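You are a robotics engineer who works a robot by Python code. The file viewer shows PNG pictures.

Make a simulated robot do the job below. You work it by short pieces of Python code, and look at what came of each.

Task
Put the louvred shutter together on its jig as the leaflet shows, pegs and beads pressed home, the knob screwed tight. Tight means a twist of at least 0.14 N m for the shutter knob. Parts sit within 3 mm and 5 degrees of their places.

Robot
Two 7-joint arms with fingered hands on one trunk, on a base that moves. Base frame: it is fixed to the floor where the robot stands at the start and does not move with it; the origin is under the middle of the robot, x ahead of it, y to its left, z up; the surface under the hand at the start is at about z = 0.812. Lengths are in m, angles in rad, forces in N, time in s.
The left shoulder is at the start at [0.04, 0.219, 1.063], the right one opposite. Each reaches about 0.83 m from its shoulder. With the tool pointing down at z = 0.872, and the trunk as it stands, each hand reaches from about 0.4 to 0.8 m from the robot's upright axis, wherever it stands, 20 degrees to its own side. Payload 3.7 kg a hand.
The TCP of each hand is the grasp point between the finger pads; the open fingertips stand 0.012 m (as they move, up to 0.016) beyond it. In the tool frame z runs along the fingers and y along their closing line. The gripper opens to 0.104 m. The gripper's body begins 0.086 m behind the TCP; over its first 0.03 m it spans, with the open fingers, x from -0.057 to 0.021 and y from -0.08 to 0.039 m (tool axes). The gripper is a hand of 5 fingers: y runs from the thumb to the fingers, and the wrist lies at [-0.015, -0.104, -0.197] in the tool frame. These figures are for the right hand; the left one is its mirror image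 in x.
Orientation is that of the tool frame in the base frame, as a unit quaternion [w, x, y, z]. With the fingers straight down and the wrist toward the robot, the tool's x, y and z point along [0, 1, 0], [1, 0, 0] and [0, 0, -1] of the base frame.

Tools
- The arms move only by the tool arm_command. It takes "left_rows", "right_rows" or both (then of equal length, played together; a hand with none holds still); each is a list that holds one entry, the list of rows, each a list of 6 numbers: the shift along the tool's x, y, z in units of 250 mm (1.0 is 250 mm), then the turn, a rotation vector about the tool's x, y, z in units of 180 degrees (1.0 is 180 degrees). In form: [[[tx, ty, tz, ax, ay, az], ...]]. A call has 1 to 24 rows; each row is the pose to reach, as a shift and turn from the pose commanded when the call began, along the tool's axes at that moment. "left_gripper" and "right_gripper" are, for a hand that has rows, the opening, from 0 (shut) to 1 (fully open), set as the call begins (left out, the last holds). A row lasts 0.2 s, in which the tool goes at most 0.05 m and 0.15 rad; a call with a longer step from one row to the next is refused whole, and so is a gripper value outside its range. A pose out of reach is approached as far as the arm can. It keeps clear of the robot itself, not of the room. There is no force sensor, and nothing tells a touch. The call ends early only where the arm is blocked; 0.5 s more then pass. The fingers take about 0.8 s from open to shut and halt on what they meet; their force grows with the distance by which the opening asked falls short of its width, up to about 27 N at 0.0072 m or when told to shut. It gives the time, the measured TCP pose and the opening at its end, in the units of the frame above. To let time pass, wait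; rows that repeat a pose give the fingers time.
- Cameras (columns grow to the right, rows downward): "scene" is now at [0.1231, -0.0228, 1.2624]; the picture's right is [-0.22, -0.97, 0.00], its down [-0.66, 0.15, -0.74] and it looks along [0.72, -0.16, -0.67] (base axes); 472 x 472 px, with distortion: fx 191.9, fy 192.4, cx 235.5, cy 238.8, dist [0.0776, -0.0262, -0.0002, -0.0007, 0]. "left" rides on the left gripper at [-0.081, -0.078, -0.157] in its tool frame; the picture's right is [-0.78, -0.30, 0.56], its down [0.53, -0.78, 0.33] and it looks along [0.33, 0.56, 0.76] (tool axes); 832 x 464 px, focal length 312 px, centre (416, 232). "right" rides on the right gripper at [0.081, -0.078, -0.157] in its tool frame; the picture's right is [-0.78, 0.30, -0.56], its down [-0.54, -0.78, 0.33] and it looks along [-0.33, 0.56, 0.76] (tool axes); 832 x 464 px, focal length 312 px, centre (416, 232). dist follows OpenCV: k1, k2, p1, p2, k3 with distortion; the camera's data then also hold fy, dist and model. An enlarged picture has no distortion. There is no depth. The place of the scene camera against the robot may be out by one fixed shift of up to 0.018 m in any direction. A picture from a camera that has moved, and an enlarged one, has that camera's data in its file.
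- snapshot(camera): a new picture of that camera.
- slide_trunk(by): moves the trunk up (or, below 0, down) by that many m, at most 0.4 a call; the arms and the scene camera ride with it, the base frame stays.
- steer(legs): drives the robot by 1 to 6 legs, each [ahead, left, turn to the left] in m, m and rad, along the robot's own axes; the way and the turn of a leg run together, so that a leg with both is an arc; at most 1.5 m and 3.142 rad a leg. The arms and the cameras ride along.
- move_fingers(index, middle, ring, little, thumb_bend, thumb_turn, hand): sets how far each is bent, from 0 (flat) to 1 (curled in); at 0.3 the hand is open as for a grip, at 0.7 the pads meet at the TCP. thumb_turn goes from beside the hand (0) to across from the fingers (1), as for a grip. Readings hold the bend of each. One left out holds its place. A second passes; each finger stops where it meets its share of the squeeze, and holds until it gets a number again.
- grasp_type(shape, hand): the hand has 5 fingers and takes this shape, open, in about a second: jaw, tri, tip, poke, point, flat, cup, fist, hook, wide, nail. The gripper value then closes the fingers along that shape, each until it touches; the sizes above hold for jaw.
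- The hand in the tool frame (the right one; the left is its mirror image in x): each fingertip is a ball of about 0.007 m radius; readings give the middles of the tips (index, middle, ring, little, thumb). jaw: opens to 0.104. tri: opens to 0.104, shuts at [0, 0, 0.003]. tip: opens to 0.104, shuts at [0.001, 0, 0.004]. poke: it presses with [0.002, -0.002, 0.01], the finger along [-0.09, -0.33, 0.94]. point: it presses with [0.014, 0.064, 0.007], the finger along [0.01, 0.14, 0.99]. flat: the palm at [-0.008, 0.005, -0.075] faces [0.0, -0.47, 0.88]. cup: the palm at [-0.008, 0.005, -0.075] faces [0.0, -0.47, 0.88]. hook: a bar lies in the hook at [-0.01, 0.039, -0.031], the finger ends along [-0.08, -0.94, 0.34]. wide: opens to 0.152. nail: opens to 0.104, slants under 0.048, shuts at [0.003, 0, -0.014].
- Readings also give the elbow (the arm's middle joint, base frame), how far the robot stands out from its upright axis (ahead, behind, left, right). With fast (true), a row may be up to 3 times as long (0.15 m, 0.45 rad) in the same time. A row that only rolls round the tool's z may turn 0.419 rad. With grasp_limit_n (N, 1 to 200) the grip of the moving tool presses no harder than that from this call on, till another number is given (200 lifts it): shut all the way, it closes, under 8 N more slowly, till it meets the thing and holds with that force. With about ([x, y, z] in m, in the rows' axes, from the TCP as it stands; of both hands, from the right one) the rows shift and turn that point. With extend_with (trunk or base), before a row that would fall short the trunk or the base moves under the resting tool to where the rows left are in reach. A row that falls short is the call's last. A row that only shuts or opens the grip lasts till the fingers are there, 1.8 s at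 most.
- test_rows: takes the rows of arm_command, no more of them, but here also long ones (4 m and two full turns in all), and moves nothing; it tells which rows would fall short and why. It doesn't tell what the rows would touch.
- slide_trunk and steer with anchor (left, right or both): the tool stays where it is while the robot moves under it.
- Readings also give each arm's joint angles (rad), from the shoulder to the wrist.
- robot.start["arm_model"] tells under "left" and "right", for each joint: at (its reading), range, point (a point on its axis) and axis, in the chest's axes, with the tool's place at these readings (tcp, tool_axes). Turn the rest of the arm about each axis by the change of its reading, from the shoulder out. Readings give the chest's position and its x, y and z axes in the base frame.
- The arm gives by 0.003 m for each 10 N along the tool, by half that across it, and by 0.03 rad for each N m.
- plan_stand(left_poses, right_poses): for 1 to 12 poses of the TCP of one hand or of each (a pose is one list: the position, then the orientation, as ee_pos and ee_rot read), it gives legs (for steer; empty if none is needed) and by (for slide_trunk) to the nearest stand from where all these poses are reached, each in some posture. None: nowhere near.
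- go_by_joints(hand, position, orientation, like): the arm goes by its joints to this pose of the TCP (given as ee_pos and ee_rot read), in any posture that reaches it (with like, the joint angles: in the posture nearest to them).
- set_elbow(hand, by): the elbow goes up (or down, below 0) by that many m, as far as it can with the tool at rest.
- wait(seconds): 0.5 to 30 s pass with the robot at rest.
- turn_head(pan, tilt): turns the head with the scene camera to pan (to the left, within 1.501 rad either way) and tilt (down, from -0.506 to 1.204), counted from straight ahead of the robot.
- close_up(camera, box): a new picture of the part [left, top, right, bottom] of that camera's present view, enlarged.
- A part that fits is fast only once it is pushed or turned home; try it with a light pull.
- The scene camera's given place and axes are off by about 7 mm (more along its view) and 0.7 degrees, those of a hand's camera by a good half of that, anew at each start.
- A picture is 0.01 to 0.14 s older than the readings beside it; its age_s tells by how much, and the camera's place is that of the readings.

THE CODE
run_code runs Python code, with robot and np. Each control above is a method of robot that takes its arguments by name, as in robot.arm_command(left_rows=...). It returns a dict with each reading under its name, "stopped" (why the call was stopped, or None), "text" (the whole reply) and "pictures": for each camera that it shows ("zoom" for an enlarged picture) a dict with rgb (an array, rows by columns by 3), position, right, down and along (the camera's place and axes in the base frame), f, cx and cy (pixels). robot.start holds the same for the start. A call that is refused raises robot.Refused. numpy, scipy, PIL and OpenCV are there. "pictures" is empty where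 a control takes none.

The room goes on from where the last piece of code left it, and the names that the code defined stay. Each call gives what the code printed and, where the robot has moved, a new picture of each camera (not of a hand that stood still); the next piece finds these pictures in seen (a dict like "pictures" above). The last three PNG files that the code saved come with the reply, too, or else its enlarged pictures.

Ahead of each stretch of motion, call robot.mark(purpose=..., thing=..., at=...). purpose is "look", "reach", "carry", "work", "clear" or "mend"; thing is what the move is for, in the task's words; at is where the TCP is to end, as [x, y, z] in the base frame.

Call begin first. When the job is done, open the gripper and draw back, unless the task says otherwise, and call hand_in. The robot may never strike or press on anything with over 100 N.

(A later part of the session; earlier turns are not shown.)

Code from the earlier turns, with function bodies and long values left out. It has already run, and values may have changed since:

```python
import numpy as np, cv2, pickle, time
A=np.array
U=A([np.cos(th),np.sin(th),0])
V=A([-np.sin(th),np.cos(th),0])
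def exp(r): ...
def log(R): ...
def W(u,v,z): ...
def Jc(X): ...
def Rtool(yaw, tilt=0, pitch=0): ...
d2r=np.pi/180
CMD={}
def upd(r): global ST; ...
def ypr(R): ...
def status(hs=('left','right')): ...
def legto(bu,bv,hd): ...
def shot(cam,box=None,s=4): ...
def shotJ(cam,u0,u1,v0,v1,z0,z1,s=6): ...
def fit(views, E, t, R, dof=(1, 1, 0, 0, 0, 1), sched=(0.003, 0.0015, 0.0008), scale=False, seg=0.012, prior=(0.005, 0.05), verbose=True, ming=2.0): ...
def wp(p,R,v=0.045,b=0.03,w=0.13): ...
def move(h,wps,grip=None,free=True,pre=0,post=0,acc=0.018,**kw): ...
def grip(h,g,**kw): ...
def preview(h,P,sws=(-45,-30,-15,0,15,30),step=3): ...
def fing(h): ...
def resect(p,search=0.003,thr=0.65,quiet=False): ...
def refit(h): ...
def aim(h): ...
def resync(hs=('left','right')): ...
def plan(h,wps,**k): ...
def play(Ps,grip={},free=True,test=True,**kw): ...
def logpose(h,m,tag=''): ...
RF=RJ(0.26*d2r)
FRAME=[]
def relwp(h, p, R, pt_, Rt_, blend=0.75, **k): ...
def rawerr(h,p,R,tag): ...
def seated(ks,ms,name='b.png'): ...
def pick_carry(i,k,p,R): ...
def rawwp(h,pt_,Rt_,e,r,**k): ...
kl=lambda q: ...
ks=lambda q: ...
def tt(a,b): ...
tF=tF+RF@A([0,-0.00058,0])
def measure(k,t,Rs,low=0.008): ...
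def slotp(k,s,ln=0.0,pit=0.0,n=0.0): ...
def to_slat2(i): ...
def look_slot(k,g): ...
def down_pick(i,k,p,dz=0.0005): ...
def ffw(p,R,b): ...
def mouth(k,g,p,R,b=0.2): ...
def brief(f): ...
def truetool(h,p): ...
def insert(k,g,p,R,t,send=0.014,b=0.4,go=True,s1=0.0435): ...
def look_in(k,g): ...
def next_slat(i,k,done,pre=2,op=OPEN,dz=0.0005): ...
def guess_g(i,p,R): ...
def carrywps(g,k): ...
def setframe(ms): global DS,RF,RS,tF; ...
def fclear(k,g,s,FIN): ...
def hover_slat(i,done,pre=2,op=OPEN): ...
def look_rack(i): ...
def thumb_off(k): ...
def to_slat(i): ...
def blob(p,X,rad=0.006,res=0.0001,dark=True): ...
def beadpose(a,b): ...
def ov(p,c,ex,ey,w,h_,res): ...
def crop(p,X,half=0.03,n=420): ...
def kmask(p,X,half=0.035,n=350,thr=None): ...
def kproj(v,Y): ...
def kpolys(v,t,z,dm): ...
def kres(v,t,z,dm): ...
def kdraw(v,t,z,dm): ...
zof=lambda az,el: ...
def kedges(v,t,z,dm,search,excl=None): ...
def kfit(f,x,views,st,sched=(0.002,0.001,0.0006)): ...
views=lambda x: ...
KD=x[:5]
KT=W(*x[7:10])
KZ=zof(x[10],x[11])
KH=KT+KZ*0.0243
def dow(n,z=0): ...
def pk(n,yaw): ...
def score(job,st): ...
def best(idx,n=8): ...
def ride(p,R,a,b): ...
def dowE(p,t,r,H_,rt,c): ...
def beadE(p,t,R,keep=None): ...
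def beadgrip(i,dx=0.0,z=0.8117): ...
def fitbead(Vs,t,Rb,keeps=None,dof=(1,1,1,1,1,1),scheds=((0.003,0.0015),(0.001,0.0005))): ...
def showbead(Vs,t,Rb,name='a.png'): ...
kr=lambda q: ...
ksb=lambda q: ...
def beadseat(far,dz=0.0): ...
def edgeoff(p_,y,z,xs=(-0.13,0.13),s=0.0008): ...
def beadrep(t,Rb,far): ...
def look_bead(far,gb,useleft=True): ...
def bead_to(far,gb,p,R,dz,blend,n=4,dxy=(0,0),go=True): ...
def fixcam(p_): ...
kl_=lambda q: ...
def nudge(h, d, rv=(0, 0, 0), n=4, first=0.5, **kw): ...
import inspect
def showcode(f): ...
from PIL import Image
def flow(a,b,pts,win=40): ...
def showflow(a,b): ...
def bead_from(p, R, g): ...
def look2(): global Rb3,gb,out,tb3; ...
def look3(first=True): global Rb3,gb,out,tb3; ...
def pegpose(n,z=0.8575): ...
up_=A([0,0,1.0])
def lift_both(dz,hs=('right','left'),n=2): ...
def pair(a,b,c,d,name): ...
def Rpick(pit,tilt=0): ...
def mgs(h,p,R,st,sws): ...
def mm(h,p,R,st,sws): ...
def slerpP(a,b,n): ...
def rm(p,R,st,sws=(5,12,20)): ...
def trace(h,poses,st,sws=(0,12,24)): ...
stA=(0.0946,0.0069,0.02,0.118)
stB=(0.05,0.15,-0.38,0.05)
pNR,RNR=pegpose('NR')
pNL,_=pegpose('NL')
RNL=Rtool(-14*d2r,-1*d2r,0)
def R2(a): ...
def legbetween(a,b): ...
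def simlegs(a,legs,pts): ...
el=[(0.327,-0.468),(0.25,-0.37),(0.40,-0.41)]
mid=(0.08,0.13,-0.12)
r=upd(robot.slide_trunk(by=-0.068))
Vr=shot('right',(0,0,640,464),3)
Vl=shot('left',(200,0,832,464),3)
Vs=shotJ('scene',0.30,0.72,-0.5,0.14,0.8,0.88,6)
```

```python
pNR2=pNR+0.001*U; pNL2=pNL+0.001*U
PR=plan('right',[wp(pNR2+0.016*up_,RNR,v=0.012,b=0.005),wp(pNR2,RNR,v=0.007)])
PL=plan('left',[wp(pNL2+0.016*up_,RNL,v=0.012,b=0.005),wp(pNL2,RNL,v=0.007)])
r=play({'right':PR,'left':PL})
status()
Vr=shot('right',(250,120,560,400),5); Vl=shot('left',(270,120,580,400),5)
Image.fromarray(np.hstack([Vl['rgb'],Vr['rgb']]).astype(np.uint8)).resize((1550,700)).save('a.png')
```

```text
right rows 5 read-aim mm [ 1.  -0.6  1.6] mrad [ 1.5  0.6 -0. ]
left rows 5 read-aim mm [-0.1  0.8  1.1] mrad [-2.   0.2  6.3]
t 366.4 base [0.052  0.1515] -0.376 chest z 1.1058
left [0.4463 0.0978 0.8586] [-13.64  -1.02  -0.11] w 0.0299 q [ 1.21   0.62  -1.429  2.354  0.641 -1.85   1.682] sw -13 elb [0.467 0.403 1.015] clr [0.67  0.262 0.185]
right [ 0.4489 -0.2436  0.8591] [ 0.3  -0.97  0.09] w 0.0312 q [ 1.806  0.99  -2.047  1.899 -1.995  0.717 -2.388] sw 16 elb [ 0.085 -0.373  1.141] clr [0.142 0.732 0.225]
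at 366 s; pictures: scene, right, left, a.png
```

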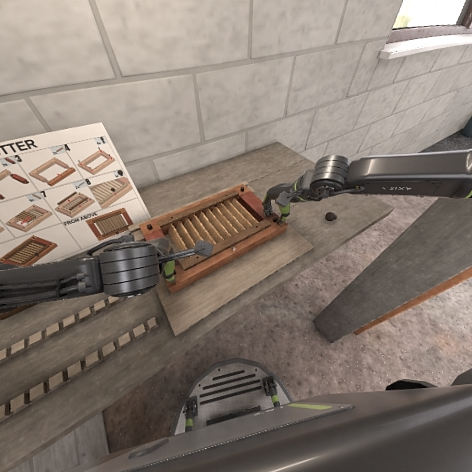

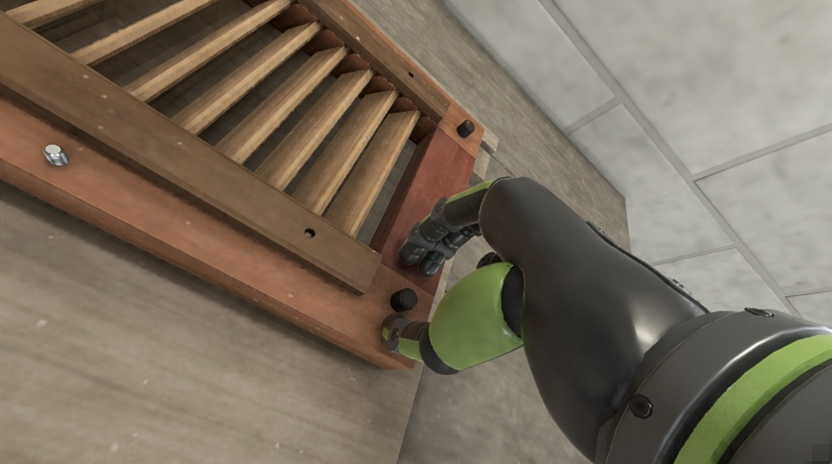

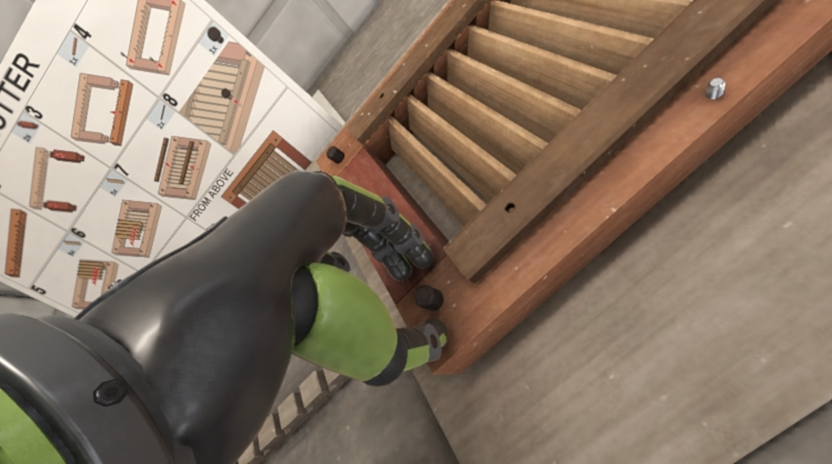

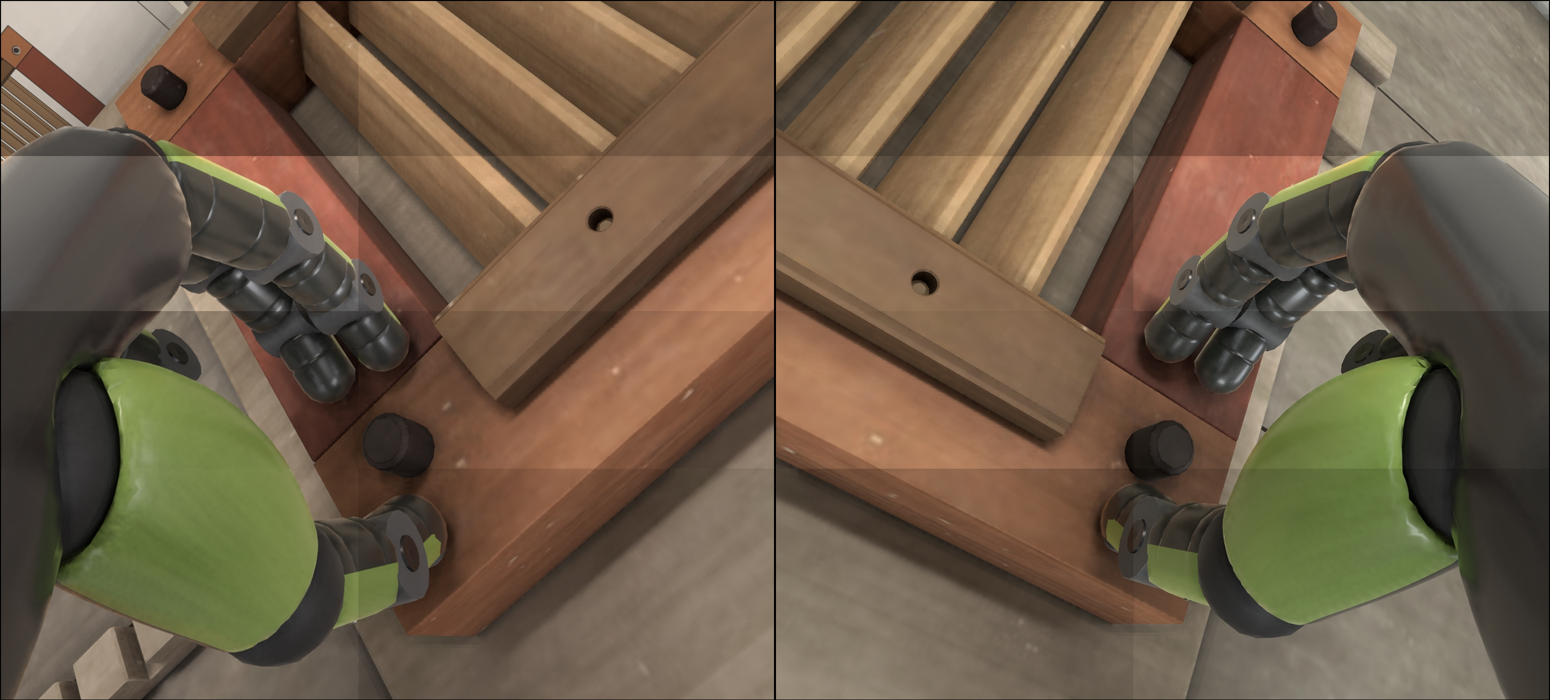

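```python
robot.mark(purpose="work", thing="near pegs (light pull)", at=[round(float(x),4) for x in pNR2+0.004*up_])
r=play({h:[(CMD[h][0]-0.0007*up_,CMD[h][1])] for h in ('right','left')},grip={'right':0.0,'left':0.0},free=False,grasp_limit_n=12)
fing('right');fing('left')
Vr0=shot('right',(150,120,560,400),5); Vl0=shot('left',(270,120,680,400),5)
r=lift_both(0.005)
fing('right');fing('left')
Vr1=shot('right',(150,120,560,400),5); Vl1=shot('left',(270,120,680,400),5)
pair(Vl0,Vr0,Vl1,Vr1,'a.png')
```

```text
right rows 1 read-aim mm [-0.6 -0.5  1.3] mrad [-0.5  1.7 -0. ]
left rows 1 read-aim mm [-0.3 -0.2  0.6] mrad [-2.6  1.5 -0.6]
   w 0.003 bend [0.71, 0.7, 0.98, 0.99, 0.66, 1.0] tips [[9.3, 2.1, 3.7], [-8.7, 6.9, 3.2], [-25.1, -7.4, -60.8], [-36.5, -6.9, -65.7], [0.3, -14.2, 2.6]]
   w 0.0032 bend [0.69, 0.71, 0.99, 1.0, 0.66, 1.0] tips [[-9.0, 6.9, 4.0], [8.8, 4.1, 3.7], [24.8, -6.9, -60.3], [35.9, -7.1, -66.0], [2.0, -12.9, 3.2]]
right rows 2 read-aim mm [-0.5  0.2 -3.5] mrad [-2.4  5.8  1.2]
left rows 2 read-aim mm [-1.2 -0.7 -2.1] mrad [ 0.2  1.4 -0.6]
   w 0.0023 bend [0.71, 0.7, 1.0, 1.0, 0.66, 1.0] tips [[9.3, 2.1, 3.7], [-8.7, 6.9, 3.2], [-25.0, -4.5, -64.9], [-35.9, -5.6, -69.4], [0.0, -14.2, 3.6]]
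   w 0.003 bend [0.68, 0.71, 1.0, 1.0, 0.66, 1.0] tips [[-9.0, 7.3, 4.8], [9.5, 4.1, 2.3], [25.0, -5.1, -64.8], [36.6, -5.9, -70.2], [-1.0, -11.9, 3.9]]
at 369 s; pictures: scene, right, left, a.png
```

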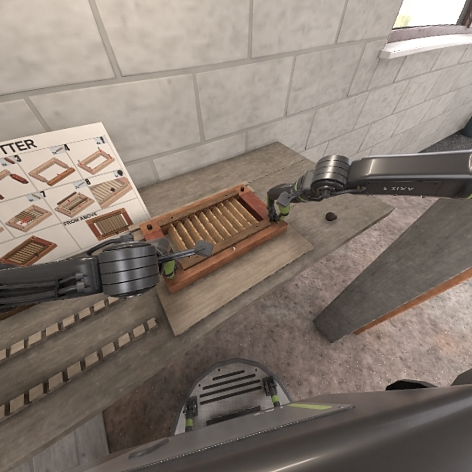

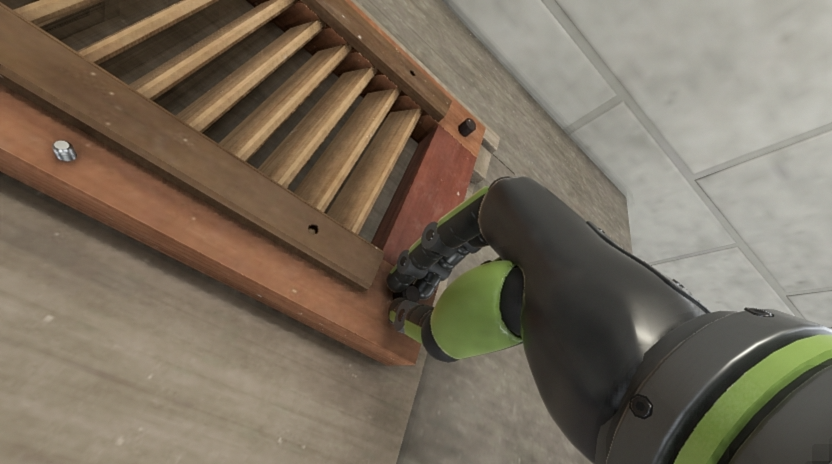

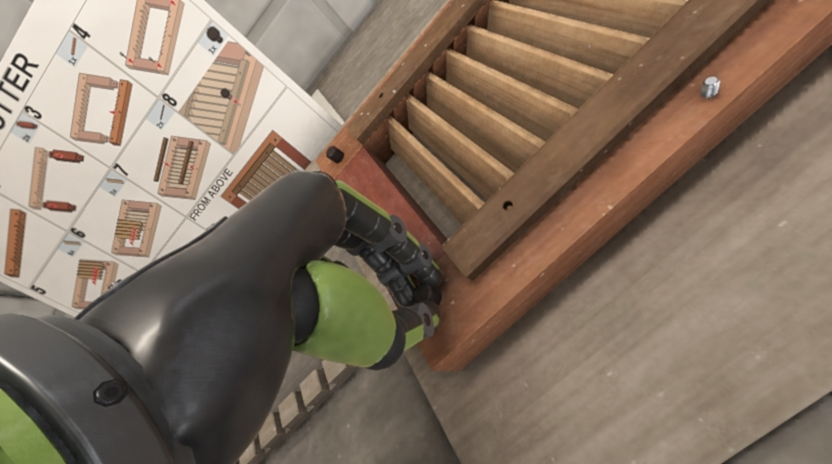

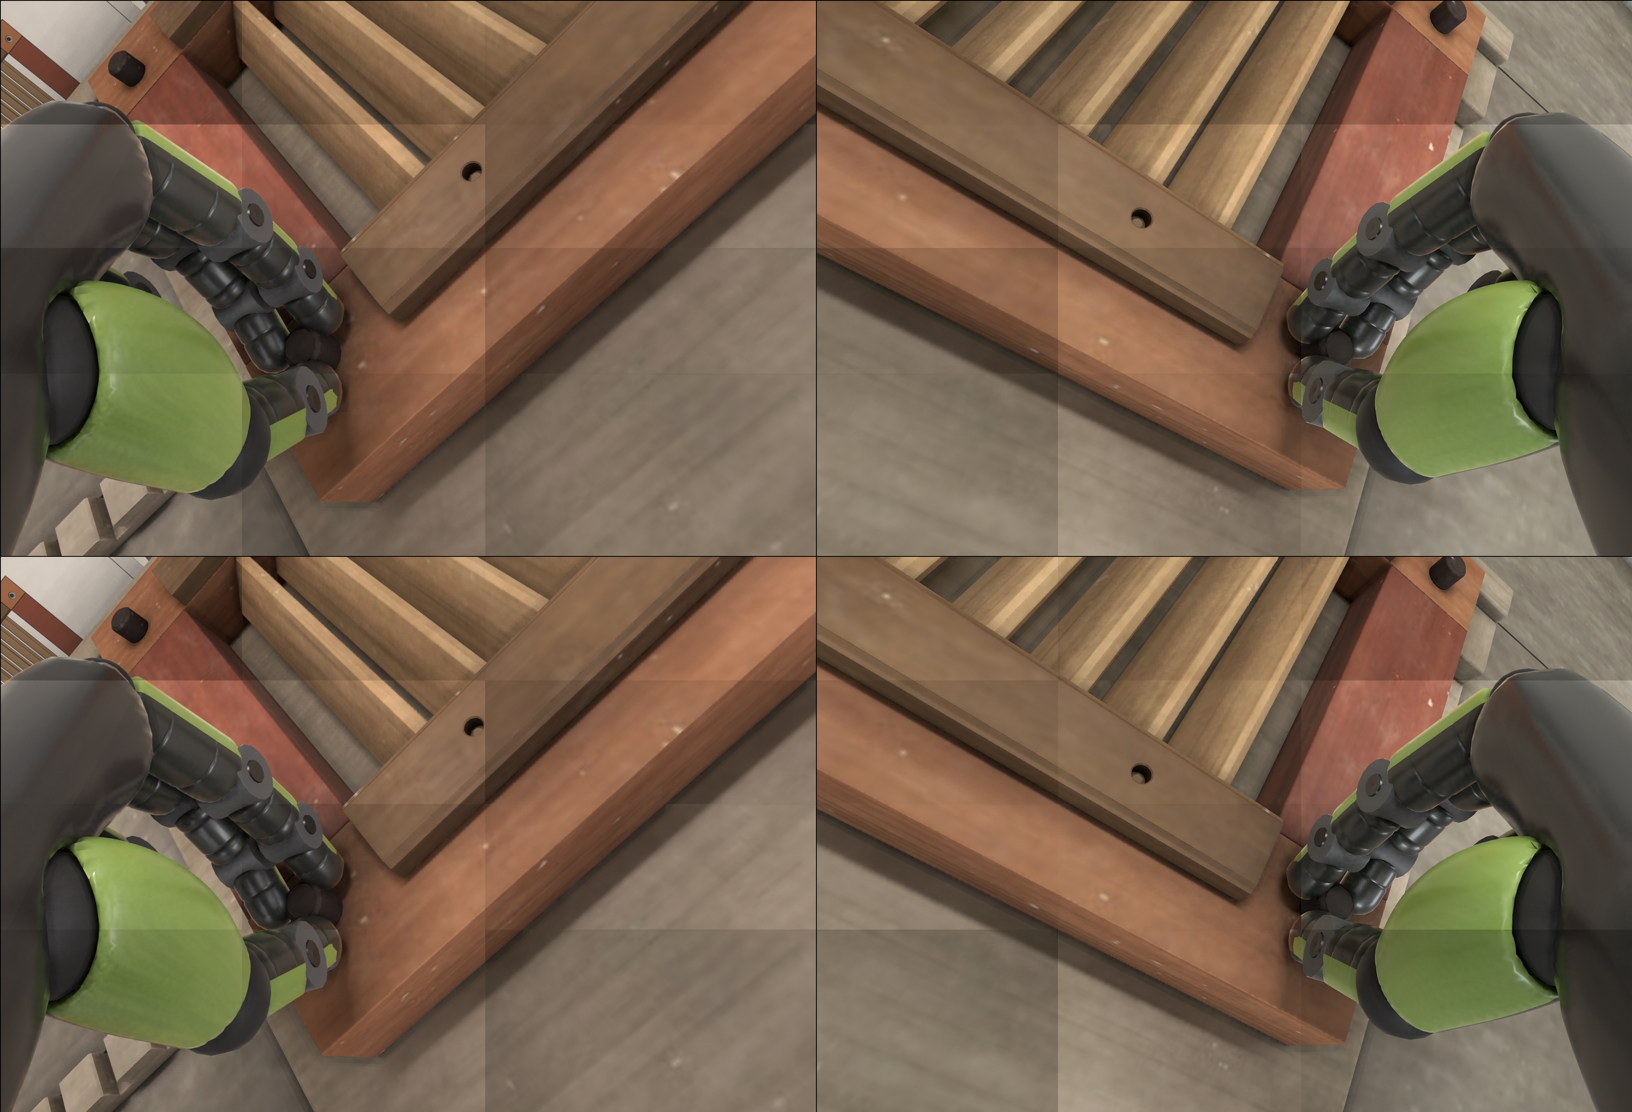

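```python
r=play({h:[(CMD[h][0]+A([0,0,-0.0045*f]),CMD[h][1]) for f in (0.6,1)] for h in ('right','left')},free=False)
robot.mark(purpose="clear", thing="near pegs", at=[round(float(x),4) for x in pNR2+0.04*up_])
r=play({h:[CMD[h]] for h in ('right','left')},grip={'right':0.028/0.104,'left':0.028/0.104},free=False)
p0,R0=aim('right'); l0,RL0=aim('left')
Rk=Rpick(-35)
pk_=KH-0.0035*Rk[:,2]-0.001*Rk[:,0]
hov=pk_-0.06*Rk[:,2]+0.012*up_
PR=plan('right',[wp(p0+0.04*up_,R0,v=0.02,b=0.02),wp(hov,Rk,v=0.045,w=0.11)])
Lw=(W(0.405,0.03,0.905),Rtool(-50*d2r,0,0))
for w_ in (0.13,0.11,0.095,0.08,0.07):
    PL=plan('left',[wp(l0+0.04*up_,RL0,v=0.02,b=0.02),wp(Lw[0],Lw[1],v=0.04,w=w_)])
    if len(PL)>=len(PR): break
print(len(PR),len(PL),Jc(hov))
preview('right',PR,sws=(0,15,30)); preview('left',PL,sws=(-30,-15,0))
```

```text
right rows 2 read-aim mm [-0.3  0.5  0.5] mrad [ 1.   0.4 -0. ]
left rows 2 read-aim mm [-1.1 -1.   0.2] mrad [-2.7 -1.3 -0.6]
right rows 1 read-aim mm [ 2.4 -0.2  0.8] mrad [-0.5  1.7  1.3]
left rows 1 read-aim mm [-0.6  0.7  0.3] mrad [ 0.4  7.1 -0.6]
10 10 [ 0.3905 -0.402   0.8802]
[ 0.448 -0.244  0.868] [ 0. -1. -0.] mg [0.46 0.53 0.15] pillar [0.14 0.14 0.16] wall 1.02
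[ 0.432 -0.289  0.891] [ -6.   1. -10.] mg [0.51 0.5  0.21] pillar [0.14 0.14 0.16] wall 1.02
[ 0.407 -0.359  0.884] [-15.   1. -26.] mg [0.47 0.5  0.16] pillar [0.14 0.14 0.16] wall 1.03
[ 0.391 -0.403  0.879] [-21.  -0. -35.] mg [0.3  0.4  0.12] pillar [0.14 0.14 0.15] wall 1.03
[0.446 0.098 0.868] [-14.  -1.   0.] mg [-0.01  0.13  0.16] pillar [0.67 0.67 0.67] wall 0.27
[0.435 0.078 0.899] [-24.  -0.   0.] mg [0.02 0.15 0.15] pillar [0.67 0.67 0.67] wall 0.27
[0.417 0.049 0.902] [-40.   0.   0.] mg [0.17 0.18 0.18] pillar [0.66 0.66 0.66] wall 0.28
[0.405 0.03  0.904] [-50.   0.  -0.] mg [0.21 0.21 0.21] pillar [0.65 0.65 0.65] wall 0.29
at 374 s; pictures: scene, right, left
```

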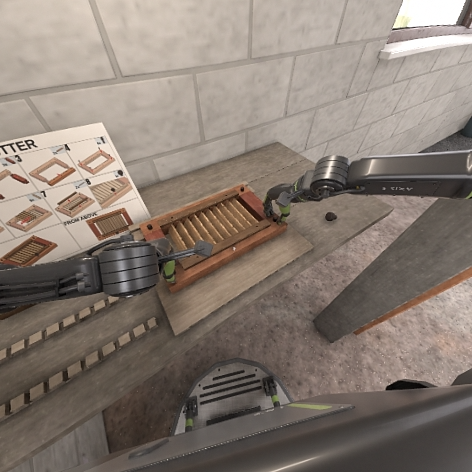

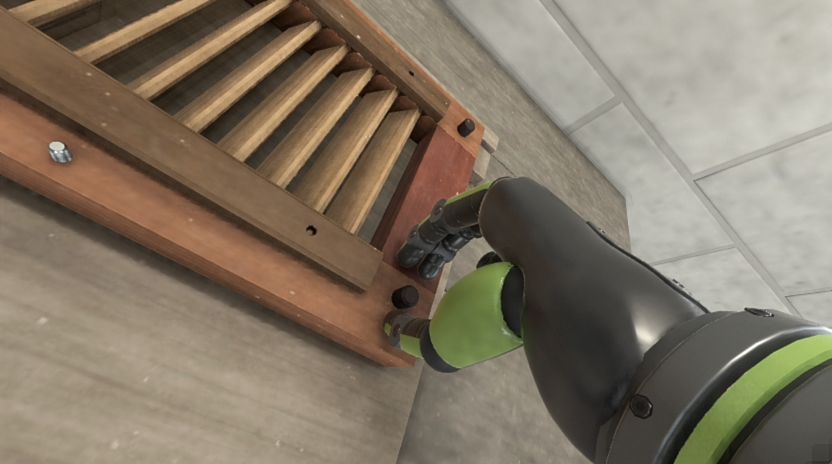

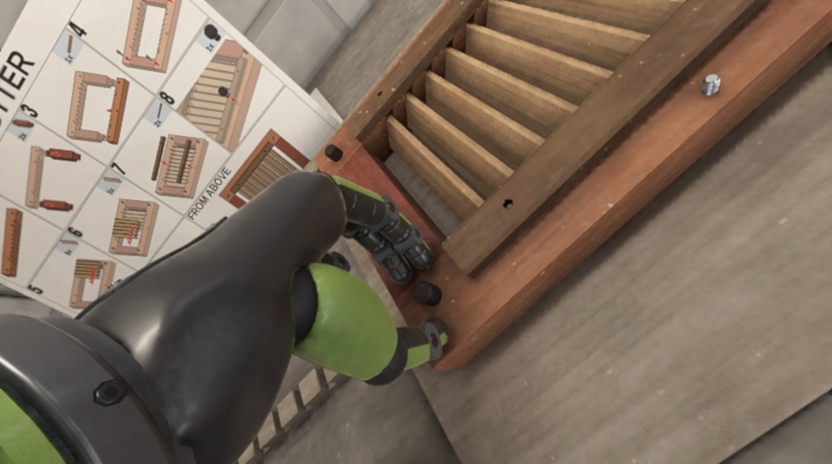

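```python
robot.mark(purpose="reach", thing="shutter knob", at=[round(float(x),4) for x in pk_])
r=play({'right':PR,'left':PL},grip={'left':0.044/0.104})
r=upd(robot.grasp_type(shape='tip',hand='right'))
status(); fing('right')
Vr=shot('right',(200,100,600,464),5); resect(Vr); logpose('right',Vr,'k')
Vl=shot('left',(300,0,832,464),3); resect(Vl)
Vs=shotJ('scene',0.30,0.72,-0.5,0.14,0.8,0.88,6); resect(Vs)
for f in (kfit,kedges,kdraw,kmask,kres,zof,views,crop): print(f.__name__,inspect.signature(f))
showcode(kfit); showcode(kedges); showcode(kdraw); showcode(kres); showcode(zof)
Image.fromarray(Vr['rgb'].astype(np.uint8)).resize((1000,910)).save('a.png')
```

```text
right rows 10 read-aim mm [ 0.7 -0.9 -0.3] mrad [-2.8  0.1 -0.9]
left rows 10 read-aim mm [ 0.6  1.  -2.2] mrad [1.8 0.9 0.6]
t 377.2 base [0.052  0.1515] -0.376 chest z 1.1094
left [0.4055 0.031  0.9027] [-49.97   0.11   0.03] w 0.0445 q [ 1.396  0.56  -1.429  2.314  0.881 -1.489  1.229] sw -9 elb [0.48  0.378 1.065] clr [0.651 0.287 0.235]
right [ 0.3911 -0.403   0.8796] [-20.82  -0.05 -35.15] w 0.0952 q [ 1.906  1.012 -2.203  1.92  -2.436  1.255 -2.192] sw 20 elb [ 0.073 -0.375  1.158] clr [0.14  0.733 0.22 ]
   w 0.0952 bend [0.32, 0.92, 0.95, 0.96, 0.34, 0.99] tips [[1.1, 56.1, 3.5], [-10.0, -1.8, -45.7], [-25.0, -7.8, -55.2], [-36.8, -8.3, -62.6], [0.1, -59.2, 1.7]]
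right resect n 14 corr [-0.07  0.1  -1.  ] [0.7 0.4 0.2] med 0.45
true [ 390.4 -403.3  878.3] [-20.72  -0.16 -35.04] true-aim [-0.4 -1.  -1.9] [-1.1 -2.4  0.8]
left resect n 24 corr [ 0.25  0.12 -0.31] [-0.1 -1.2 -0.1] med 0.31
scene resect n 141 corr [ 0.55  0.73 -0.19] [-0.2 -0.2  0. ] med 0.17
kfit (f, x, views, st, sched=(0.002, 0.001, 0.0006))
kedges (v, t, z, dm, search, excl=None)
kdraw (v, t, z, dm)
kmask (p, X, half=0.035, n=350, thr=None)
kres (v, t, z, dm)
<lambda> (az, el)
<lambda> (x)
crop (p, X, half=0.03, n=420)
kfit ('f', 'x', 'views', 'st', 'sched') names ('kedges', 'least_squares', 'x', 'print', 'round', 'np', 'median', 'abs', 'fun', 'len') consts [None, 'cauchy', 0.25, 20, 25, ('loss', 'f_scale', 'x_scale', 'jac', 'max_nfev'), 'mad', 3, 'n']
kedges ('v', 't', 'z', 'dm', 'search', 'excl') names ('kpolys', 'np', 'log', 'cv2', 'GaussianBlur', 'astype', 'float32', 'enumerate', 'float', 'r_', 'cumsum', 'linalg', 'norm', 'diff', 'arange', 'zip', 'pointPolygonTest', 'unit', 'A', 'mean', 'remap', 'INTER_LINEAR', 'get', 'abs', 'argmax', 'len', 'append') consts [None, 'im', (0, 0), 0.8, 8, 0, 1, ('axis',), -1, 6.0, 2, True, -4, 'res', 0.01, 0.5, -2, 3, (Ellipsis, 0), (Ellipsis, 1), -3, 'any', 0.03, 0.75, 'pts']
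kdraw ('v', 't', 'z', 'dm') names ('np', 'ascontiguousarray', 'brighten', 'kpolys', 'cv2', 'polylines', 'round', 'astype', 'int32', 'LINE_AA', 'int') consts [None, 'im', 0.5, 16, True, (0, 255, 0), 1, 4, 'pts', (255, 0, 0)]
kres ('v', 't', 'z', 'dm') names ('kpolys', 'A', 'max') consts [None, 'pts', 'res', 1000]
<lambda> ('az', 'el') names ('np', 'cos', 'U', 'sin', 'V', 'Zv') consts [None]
at 382 s; pictures: scene, right, left, a.png
```

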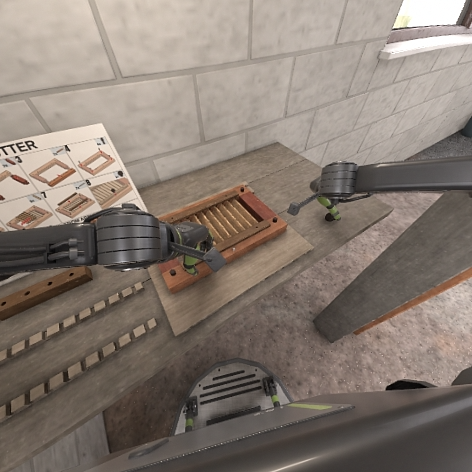

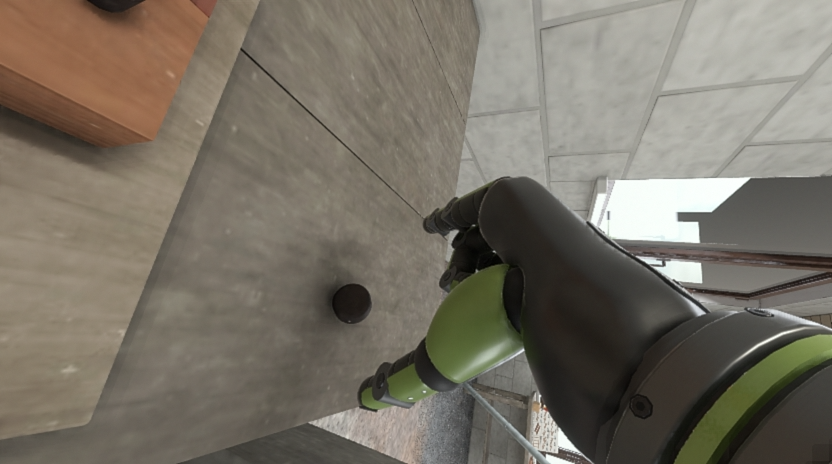

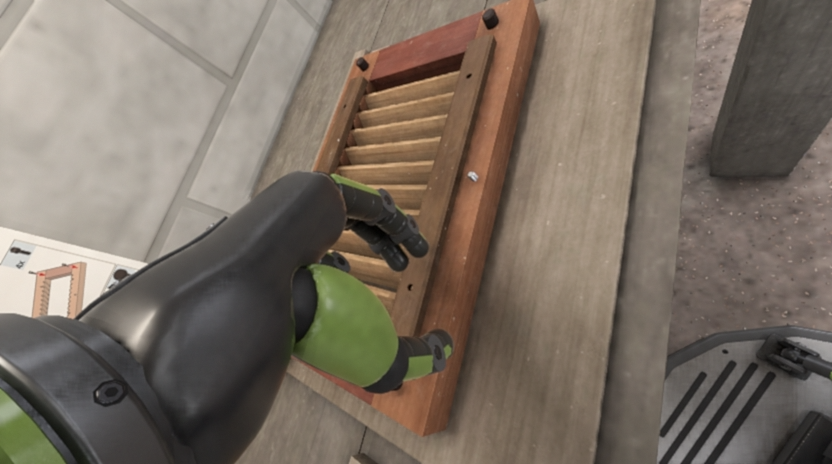

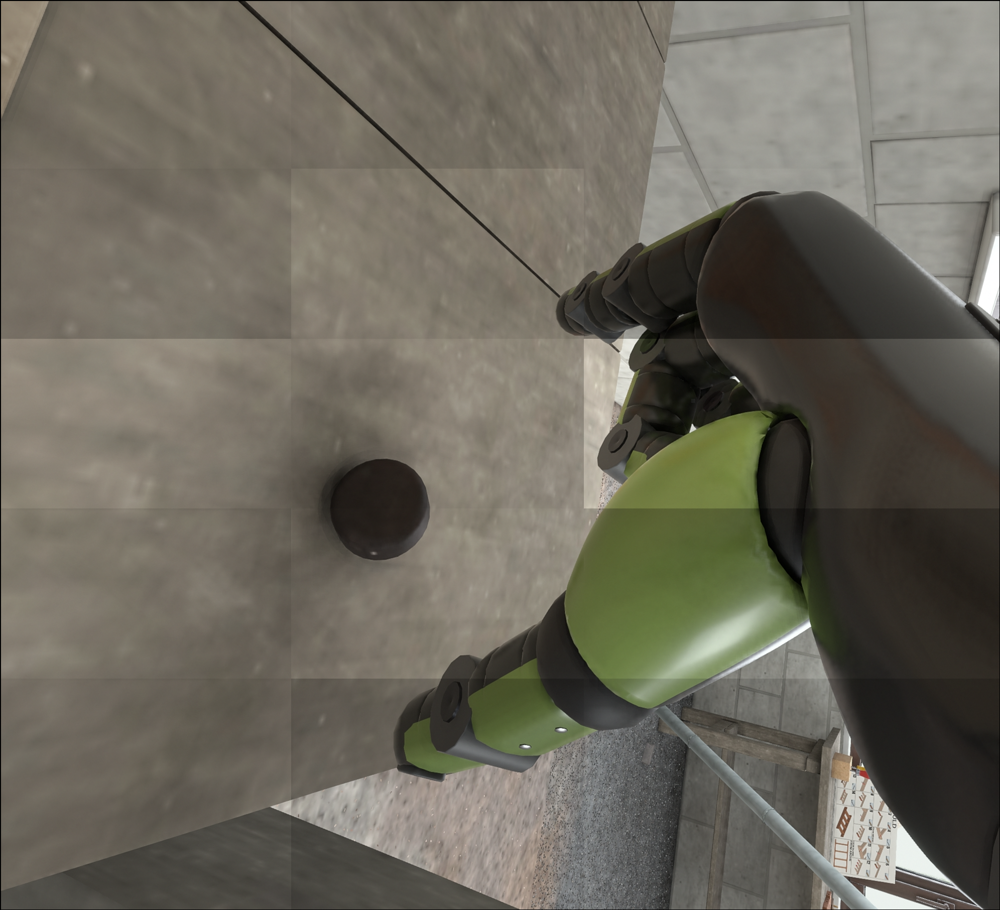

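```python
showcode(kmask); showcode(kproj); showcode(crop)
v1=kmask(Vr,KH,half=0.03,n=500); v2=kmask(Vs,KH,half=0.03,n=500)
print(v1.keys())
def hstack_save(ims,name='a.png'):
    Image.fromarray(np.hstack([np.asarray(i) for i in ims]).astype(np.uint8)).save(name)
hstack_save([kdraw(v,KT,KZ,KD) for v in (v1,v2)])
```

```text
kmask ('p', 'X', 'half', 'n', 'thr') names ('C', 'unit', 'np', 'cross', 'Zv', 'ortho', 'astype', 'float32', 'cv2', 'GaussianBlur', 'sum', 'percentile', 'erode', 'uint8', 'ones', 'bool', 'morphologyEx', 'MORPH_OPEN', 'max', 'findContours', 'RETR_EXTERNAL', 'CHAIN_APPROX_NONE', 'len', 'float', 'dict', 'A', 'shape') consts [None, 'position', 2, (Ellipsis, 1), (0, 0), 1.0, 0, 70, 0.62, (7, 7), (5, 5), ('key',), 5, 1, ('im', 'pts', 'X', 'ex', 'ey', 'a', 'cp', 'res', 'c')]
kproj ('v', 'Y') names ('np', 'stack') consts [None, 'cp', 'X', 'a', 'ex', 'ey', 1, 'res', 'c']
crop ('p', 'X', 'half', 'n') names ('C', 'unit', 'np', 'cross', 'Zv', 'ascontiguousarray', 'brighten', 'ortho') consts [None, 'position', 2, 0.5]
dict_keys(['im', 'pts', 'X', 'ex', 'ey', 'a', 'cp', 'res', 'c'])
at 382 s; pictures: a.png
```

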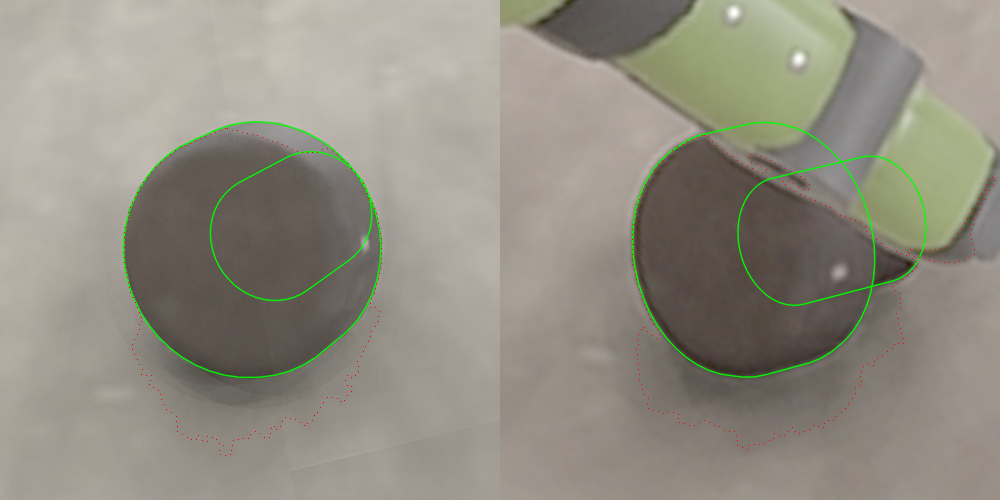

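```python
pk_=KH-0.0032*Rk[:,2]-0.0005*Rk[:,0]+0.0007*Rk[:,1]
r=move('right',[wp(pk_-0.016*Rk[:,2],Rk,v=0.014)],grip=0.044/0.104)
fing('right')
Vr=shot('right',(200,100,600,464),5); resect(Vr); logpose('right',Vr,'k')
p_,R_=truetool('right',Vr)
print('head centre in tool',R_.T@(KH-p_)*1000,'axis',R_.T@KZ)
Vs=shotJ('scene',0.30,0.46,-0.5,-0.25,0.8,0.88,6); resect(Vs)
v1=kmask(Vr,KH,half=0.045,n=600); v2=kmask(Vs,KH,half=0.045,n=600)
for v in (v1,v2): v['pts']=v['pts'][:0]
hstack_save([kdraw(v,KT,KZ,KD) for v in (v1,v2)])
```

```text
right rows 5 read-aim mm [ 1.7 -1.2  1.4] mrad [-2.3  0.5  0.8]
   w 0.0436 bend [0.53, 0.93, 0.95, 0.96, 0.54, 1.0] tips [[-0.3, 27.4, 3.8], [-9.3, -3.8, -46.6], [-25.0, -7.8, -55.2], [-36.0, -8.4, -61.4], [0.0, -30.1, 3.8]]
right resect n 7 corr [ 0.98 -0.24 -0.17] [-0.2 -0.1 -0.1] med 0.68
true [ 383.4 -425.9  832.1] [-20.83   0.04 -34.91] true-aim [ 0.7 -0.   0.1] [ 2.6  0.1 -1.5]
head centre in tool [ 0.6536 -1.7899 19.6107] axis [ 0.5684 -0.0012 -0.8227]
scene resect n 23 corr [ 0.37  0.4  -0.23] [ 0.3 -0.5  0.1] med 0.22
at 386 s; pictures: scene, right, a.png
```

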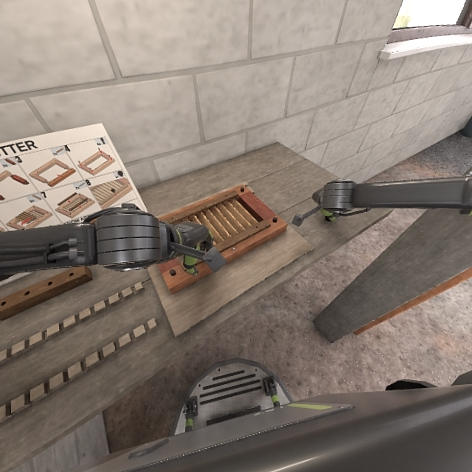

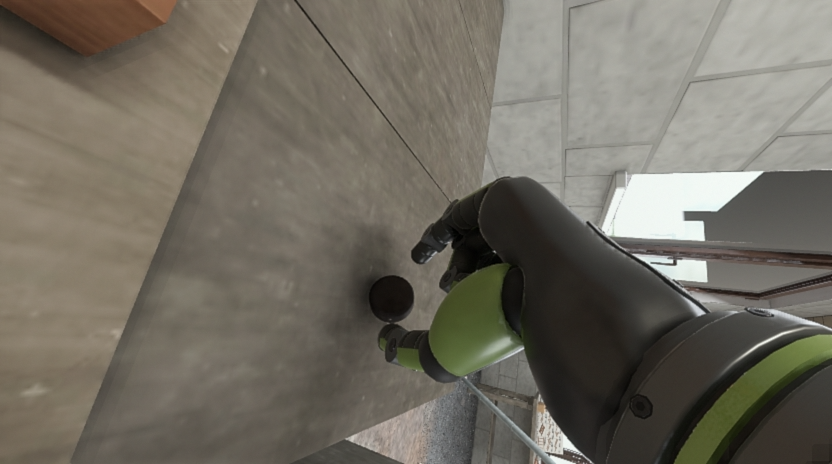

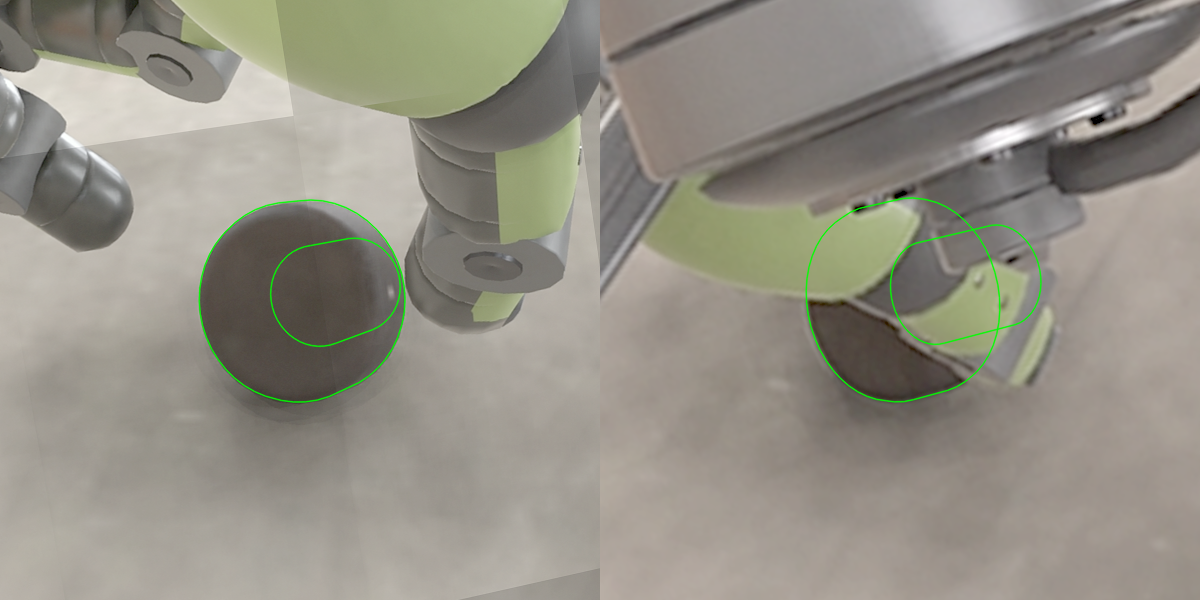

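```python
tgt=KH-Rk@A([0.0,-0.0013,0.0036])
r=move('right',[relwp('right',p_,R_,tgt,Rk,blend=0.6,v=0.006)],free=False)
Vr=shot('right',(100,0,600,464),4); resect(Vr); logpose('right',Vr,'k')
p_,R_=truetool('right',Vr)
print('head centre in tool',R_.T@(KH-p_)*1000,'axis',R_.T@KZ)
fing('right')
v1=kmask(Vr,KH,half=0.045,n=700)
v1['pts']=v1['pts'][:0]
hstack_save([kdraw(v1,KT,KZ,KD)])
```

```text
right rows 3 read-aim mm [ 0.2 -0.8  0.4] mrad [-0.   1.  -2.9]
right resect n 34 corr [-0.22 -0.59  0.11] [ 0.2  0.3 -0.1] med 0.28
true [ 378.6 -434.5  818.1] [-20.82   0.02 -34.99] true-aim [-0.8 -0.8 -0.3] [ 1.1  0.3 -1.4]
head centre in tool [ 0.5901 -0.3088  2.6005] axis [ 0.5672 -0.0009 -0.8236]
   w 0.0437 bend [0.53, 0.93, 0.95, 0.96, 0.53, 1.0] tips [[-0.3, 27.4, 3.8], [-9.3, -3.8, -46.6], [-25.0, -7.8, -55.2], [-36.0, -8.4, -61.4], [0.0, -30.1, 3.8]]
at 387 s; pictures: scene, right, a.png
```

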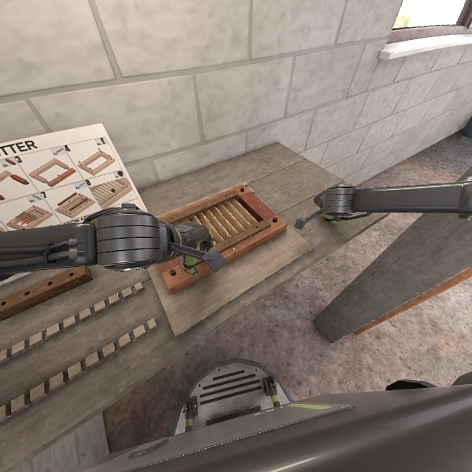

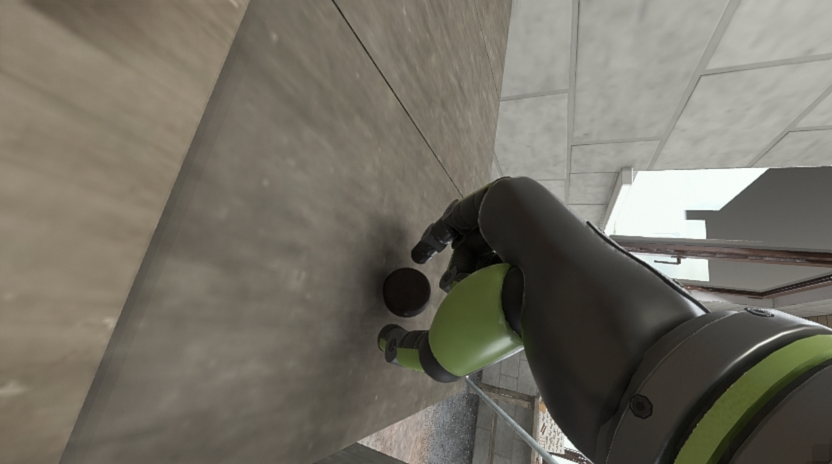

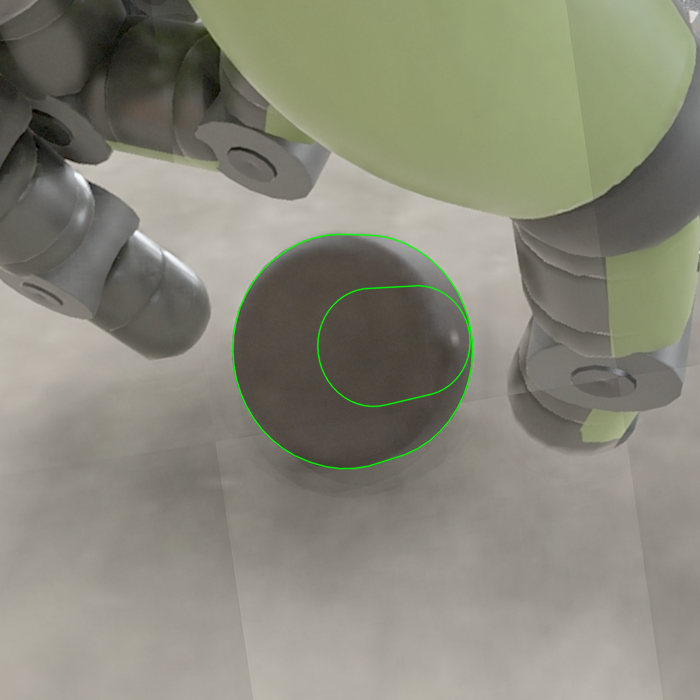

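```python
r=grip('right',0.018/0.104,grasp_limit_n=6)
fing('right')
Vr=shot('right',(100,0,600,464),4); resect(Vr)
p_,R_=truetool('right',Vr)
print('head centre in tool',R_.T@(KH-p_)*1000,'axis',R_.T@KZ)
v1=kmask(Vr,KH,half=0.045,n=700)
v1['pts']=v1['pts'][:0]
hstack_save([kdraw(v1,KT,KZ,KD)])
```

```text
right rows 1 read-aim mm [ 0.5 -0.4  0.6] mrad [ 0.4  1.4 -1.3]
   w 0.0267 bend [0.6, 0.97, 0.99, 1.0, 0.6, 1.0] tips [[1.0, 20.2, 4.7], [-7.9, -3.7, -53.0], [-24.6, -6.9, -61.3], [-36.3, -6.6, -65.9], [-0.6, -20.0, 2.7]]
right resect n 40 corr [ 0.07 -0.3  -0.  ] [0.2 0.3 0.2] med 0.33
head centre in tool [-0.0105 -0.6396  2.9734] axis [ 0.5674 -0.0002 -0.8234]
at 388 s; pictures: scene, right, a.png
```

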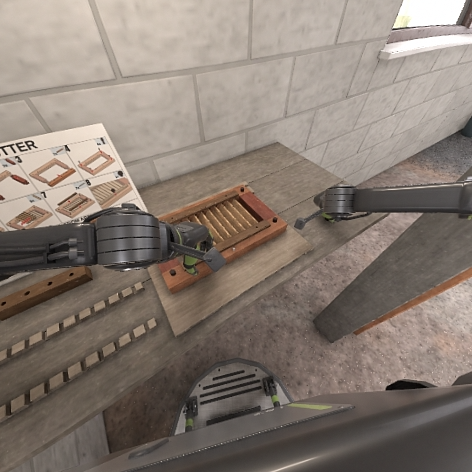

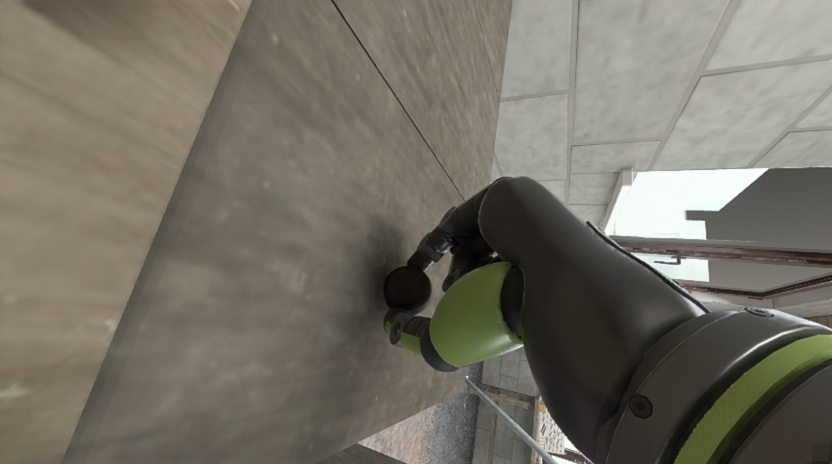

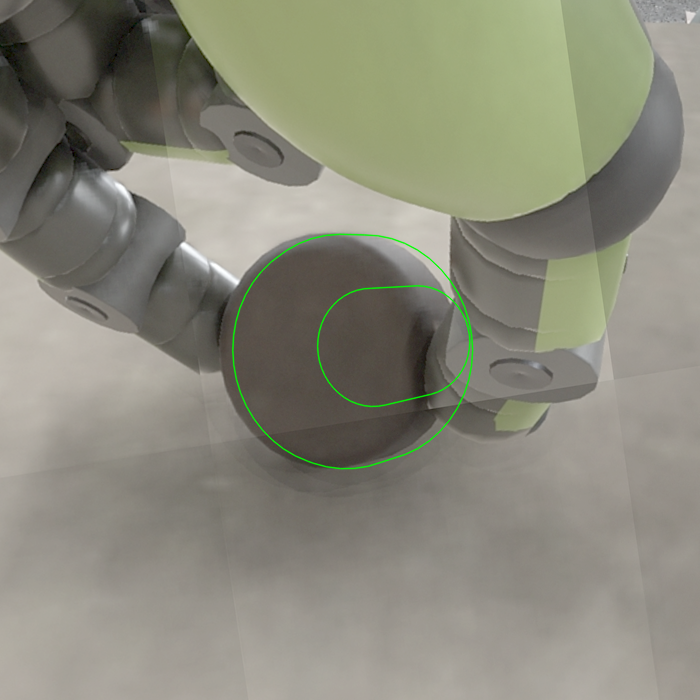

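```python
def unit_(x): return x/np.linalg.norm(x)
def align(R,a_tool,target=A([0,0,1.0])):
    a=R@a_tool; ax=np.cross(a,target); s=np.linalg.norm(ax)
    return exp(ax/s*np.arctan2(s,a@target))@R if s>1e-9 else R
kc=A([0.0,0.0009,0.003]); ka=unit_(A([0.567,0.03,-0.823]))
HC=KD[4]-KD[1]/2
SPOT=W(0.362,-0.18,0.812)
Rsd=align(Rtool(-20*d2r,0,34.5*d2r),ka)
def knob_tool(foot,R,dz=0.0): return foot+(HC+dz)*up_-R@kc
psd=knob_tool(SPOT,Rsd)
print(Jc(psd),ypr(Rsd),HC)
p0,R0=aim('right')
wps=[wp(p0+0.012*up_,R0,v=0.006,b=0.005),wp(p0+0.045*up_+0.01*V,R0,v=0.018,b=0.025),wp(psd+0.04*up_,Rsd,v=0.035,b=0.015,w=0.11),wp(psd+0.012*up_,Rsd,v=0.010)]
P=plan('right',wps); print(len(P)); preview('right',P,sws=(0,10,20,30))
```

```text
[ 0.3605 -0.1813  0.8388] [-20.001   -1.7194  34.5646] 0.024349603011272723
20
[ 0.379 -0.433  0.834] [-21.  -0. -35.] mg [0.2  0.26 0.31 0.14] pillar [0.14 0.13 0.13 0.14] wall 1.04
[ 0.377 -0.394  0.864] [-21.  -0. -26.] mg [0.38 0.43 0.31 0.15] pillar [0.13 0.13 0.14 0.15] wall 1.04
[ 0.373 -0.344  0.868] [-20.  -0. -12.] mg [0.47 0.47 0.21 0.28] pillar [0.13 0.13 0.14 0.15] wall 1.04
[ 0.369 -0.294  0.871] [-20.  -1.   2.] mg [0.39 0.39 0.2  0.38] pillar [0.13 0.13 0.14 0.15] wall 1.04
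[ 0.365 -0.245  0.874] [-20.  -1.  16.] mg [0.32 0.32 0.25 0.32] pillar [0.13 0.13 0.13 0.14] wall 1.04
[ 0.362 -0.195  0.877] [-20.  -2.  31.] mg [0.26 0.26 0.22 0.26] pillar [0.14 0.13 0.13 0.14] wall 1.04
[ 0.36  -0.181  0.849] [-20.  -2.  34.] mg [ 0.28  0.28  0.14 -0.02] pillar [0.14 0.13 0.13 0.13] wall 1.04
at 388 s; pictures: none, as the robot has not moved
```

```python
robot.mark(purpose="mend", thing="shutter knob (stand it upright again)", at=[round(float(x),4) for x in psd])
r=move('right',wps)
status(); fing('right')
def see3():
    Vr=shot('right',(100,0,600,464),4); resect(Vr)
    Vl=shot('left',(380,0,760,300),6); resect(Vl)
    Vs=shotJ('scene',0.28,0.50,-0.32,0.05,0.8,0.9,6); resect(Vs)
    return Vr,Vl,Vs
Vr,Vl,Vs=see3(); logpose('right',Vr,'k')
p_,R_=truetool('right',Vr)
hc=p_+R_@kc; kz=R_@ka; kt=hc-HC*kz
print(Jc(kt),kz)
def kviews(Vs_,X,half=0.035,n=500):
    vs=[kmask(v,X,half=half,n=n) for v in Vs_]
    for v in vs: v['pts']=v['pts'][:0]
    return vs
vs=kviews((Vr,Vl,Vs),hc-0.008*kz)
hstack_save([kdraw(v,kt,kz,KD) for v in vs])
```

```text
right rows 20 read-aim mm [ 2.9 -1.9 -0.3] mrad [0.2 0.4 0.4]
t 392.7 base [0.052  0.1515] -0.376 chest z 1.1099
left [0.4054 0.0309 0.9026] [-49.97   0.11   0.03] w 0.0445 q [ 1.395  0.56  -1.429  2.313  0.881 -1.487  1.227] sw -9 elb [0.481 0.378 1.065] clr [0.652 0.287 0.235]
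right [ 0.3634 -0.1832  0.8505] [-19.98  -1.69  34.57] w 0.0273 q [ 1.607  1.368 -2.028  2.234 -2.32   0.419 -1.705] sw 13 elb [-0.031 -0.384  1.104] clr [0.131 0.733 0.182]
   w 0.0273 bend [0.6, 1.0, 1.0, 1.0, 0.61, 1.0] tips [[-0.8, 18.9, 3.6], [-8.4, -2.0, -59.4], [-25.7, -5.6, -65.5], [-37.3, -5.1, -70.3], [-0.6, -20.0, 2.7]]
right resect n 46 corr [ 0.29 -0.27  0.96] [-1.   0.2 -0.5] med 0.15
left resect n 8 corr [ 0.38  0.21 -0.27] [-0.2 -0.5 -0.4] med 0.29
scene resect n 12 corr [0.3  0.5  0.01] [ 0.5 -0.5 -0. ] med 0.13
true [ 362.5 -181.1  850.7] [-19.91  -1.72  34.64] true-aim [ 1.6  0.4 -0. ] [ 1.3 -0.5  2.1]
[ 0.364  -0.1798  0.8239] [-0.0008 -0.0011  1.    ]
at 393 s; pictures: scene, right, a.png
```

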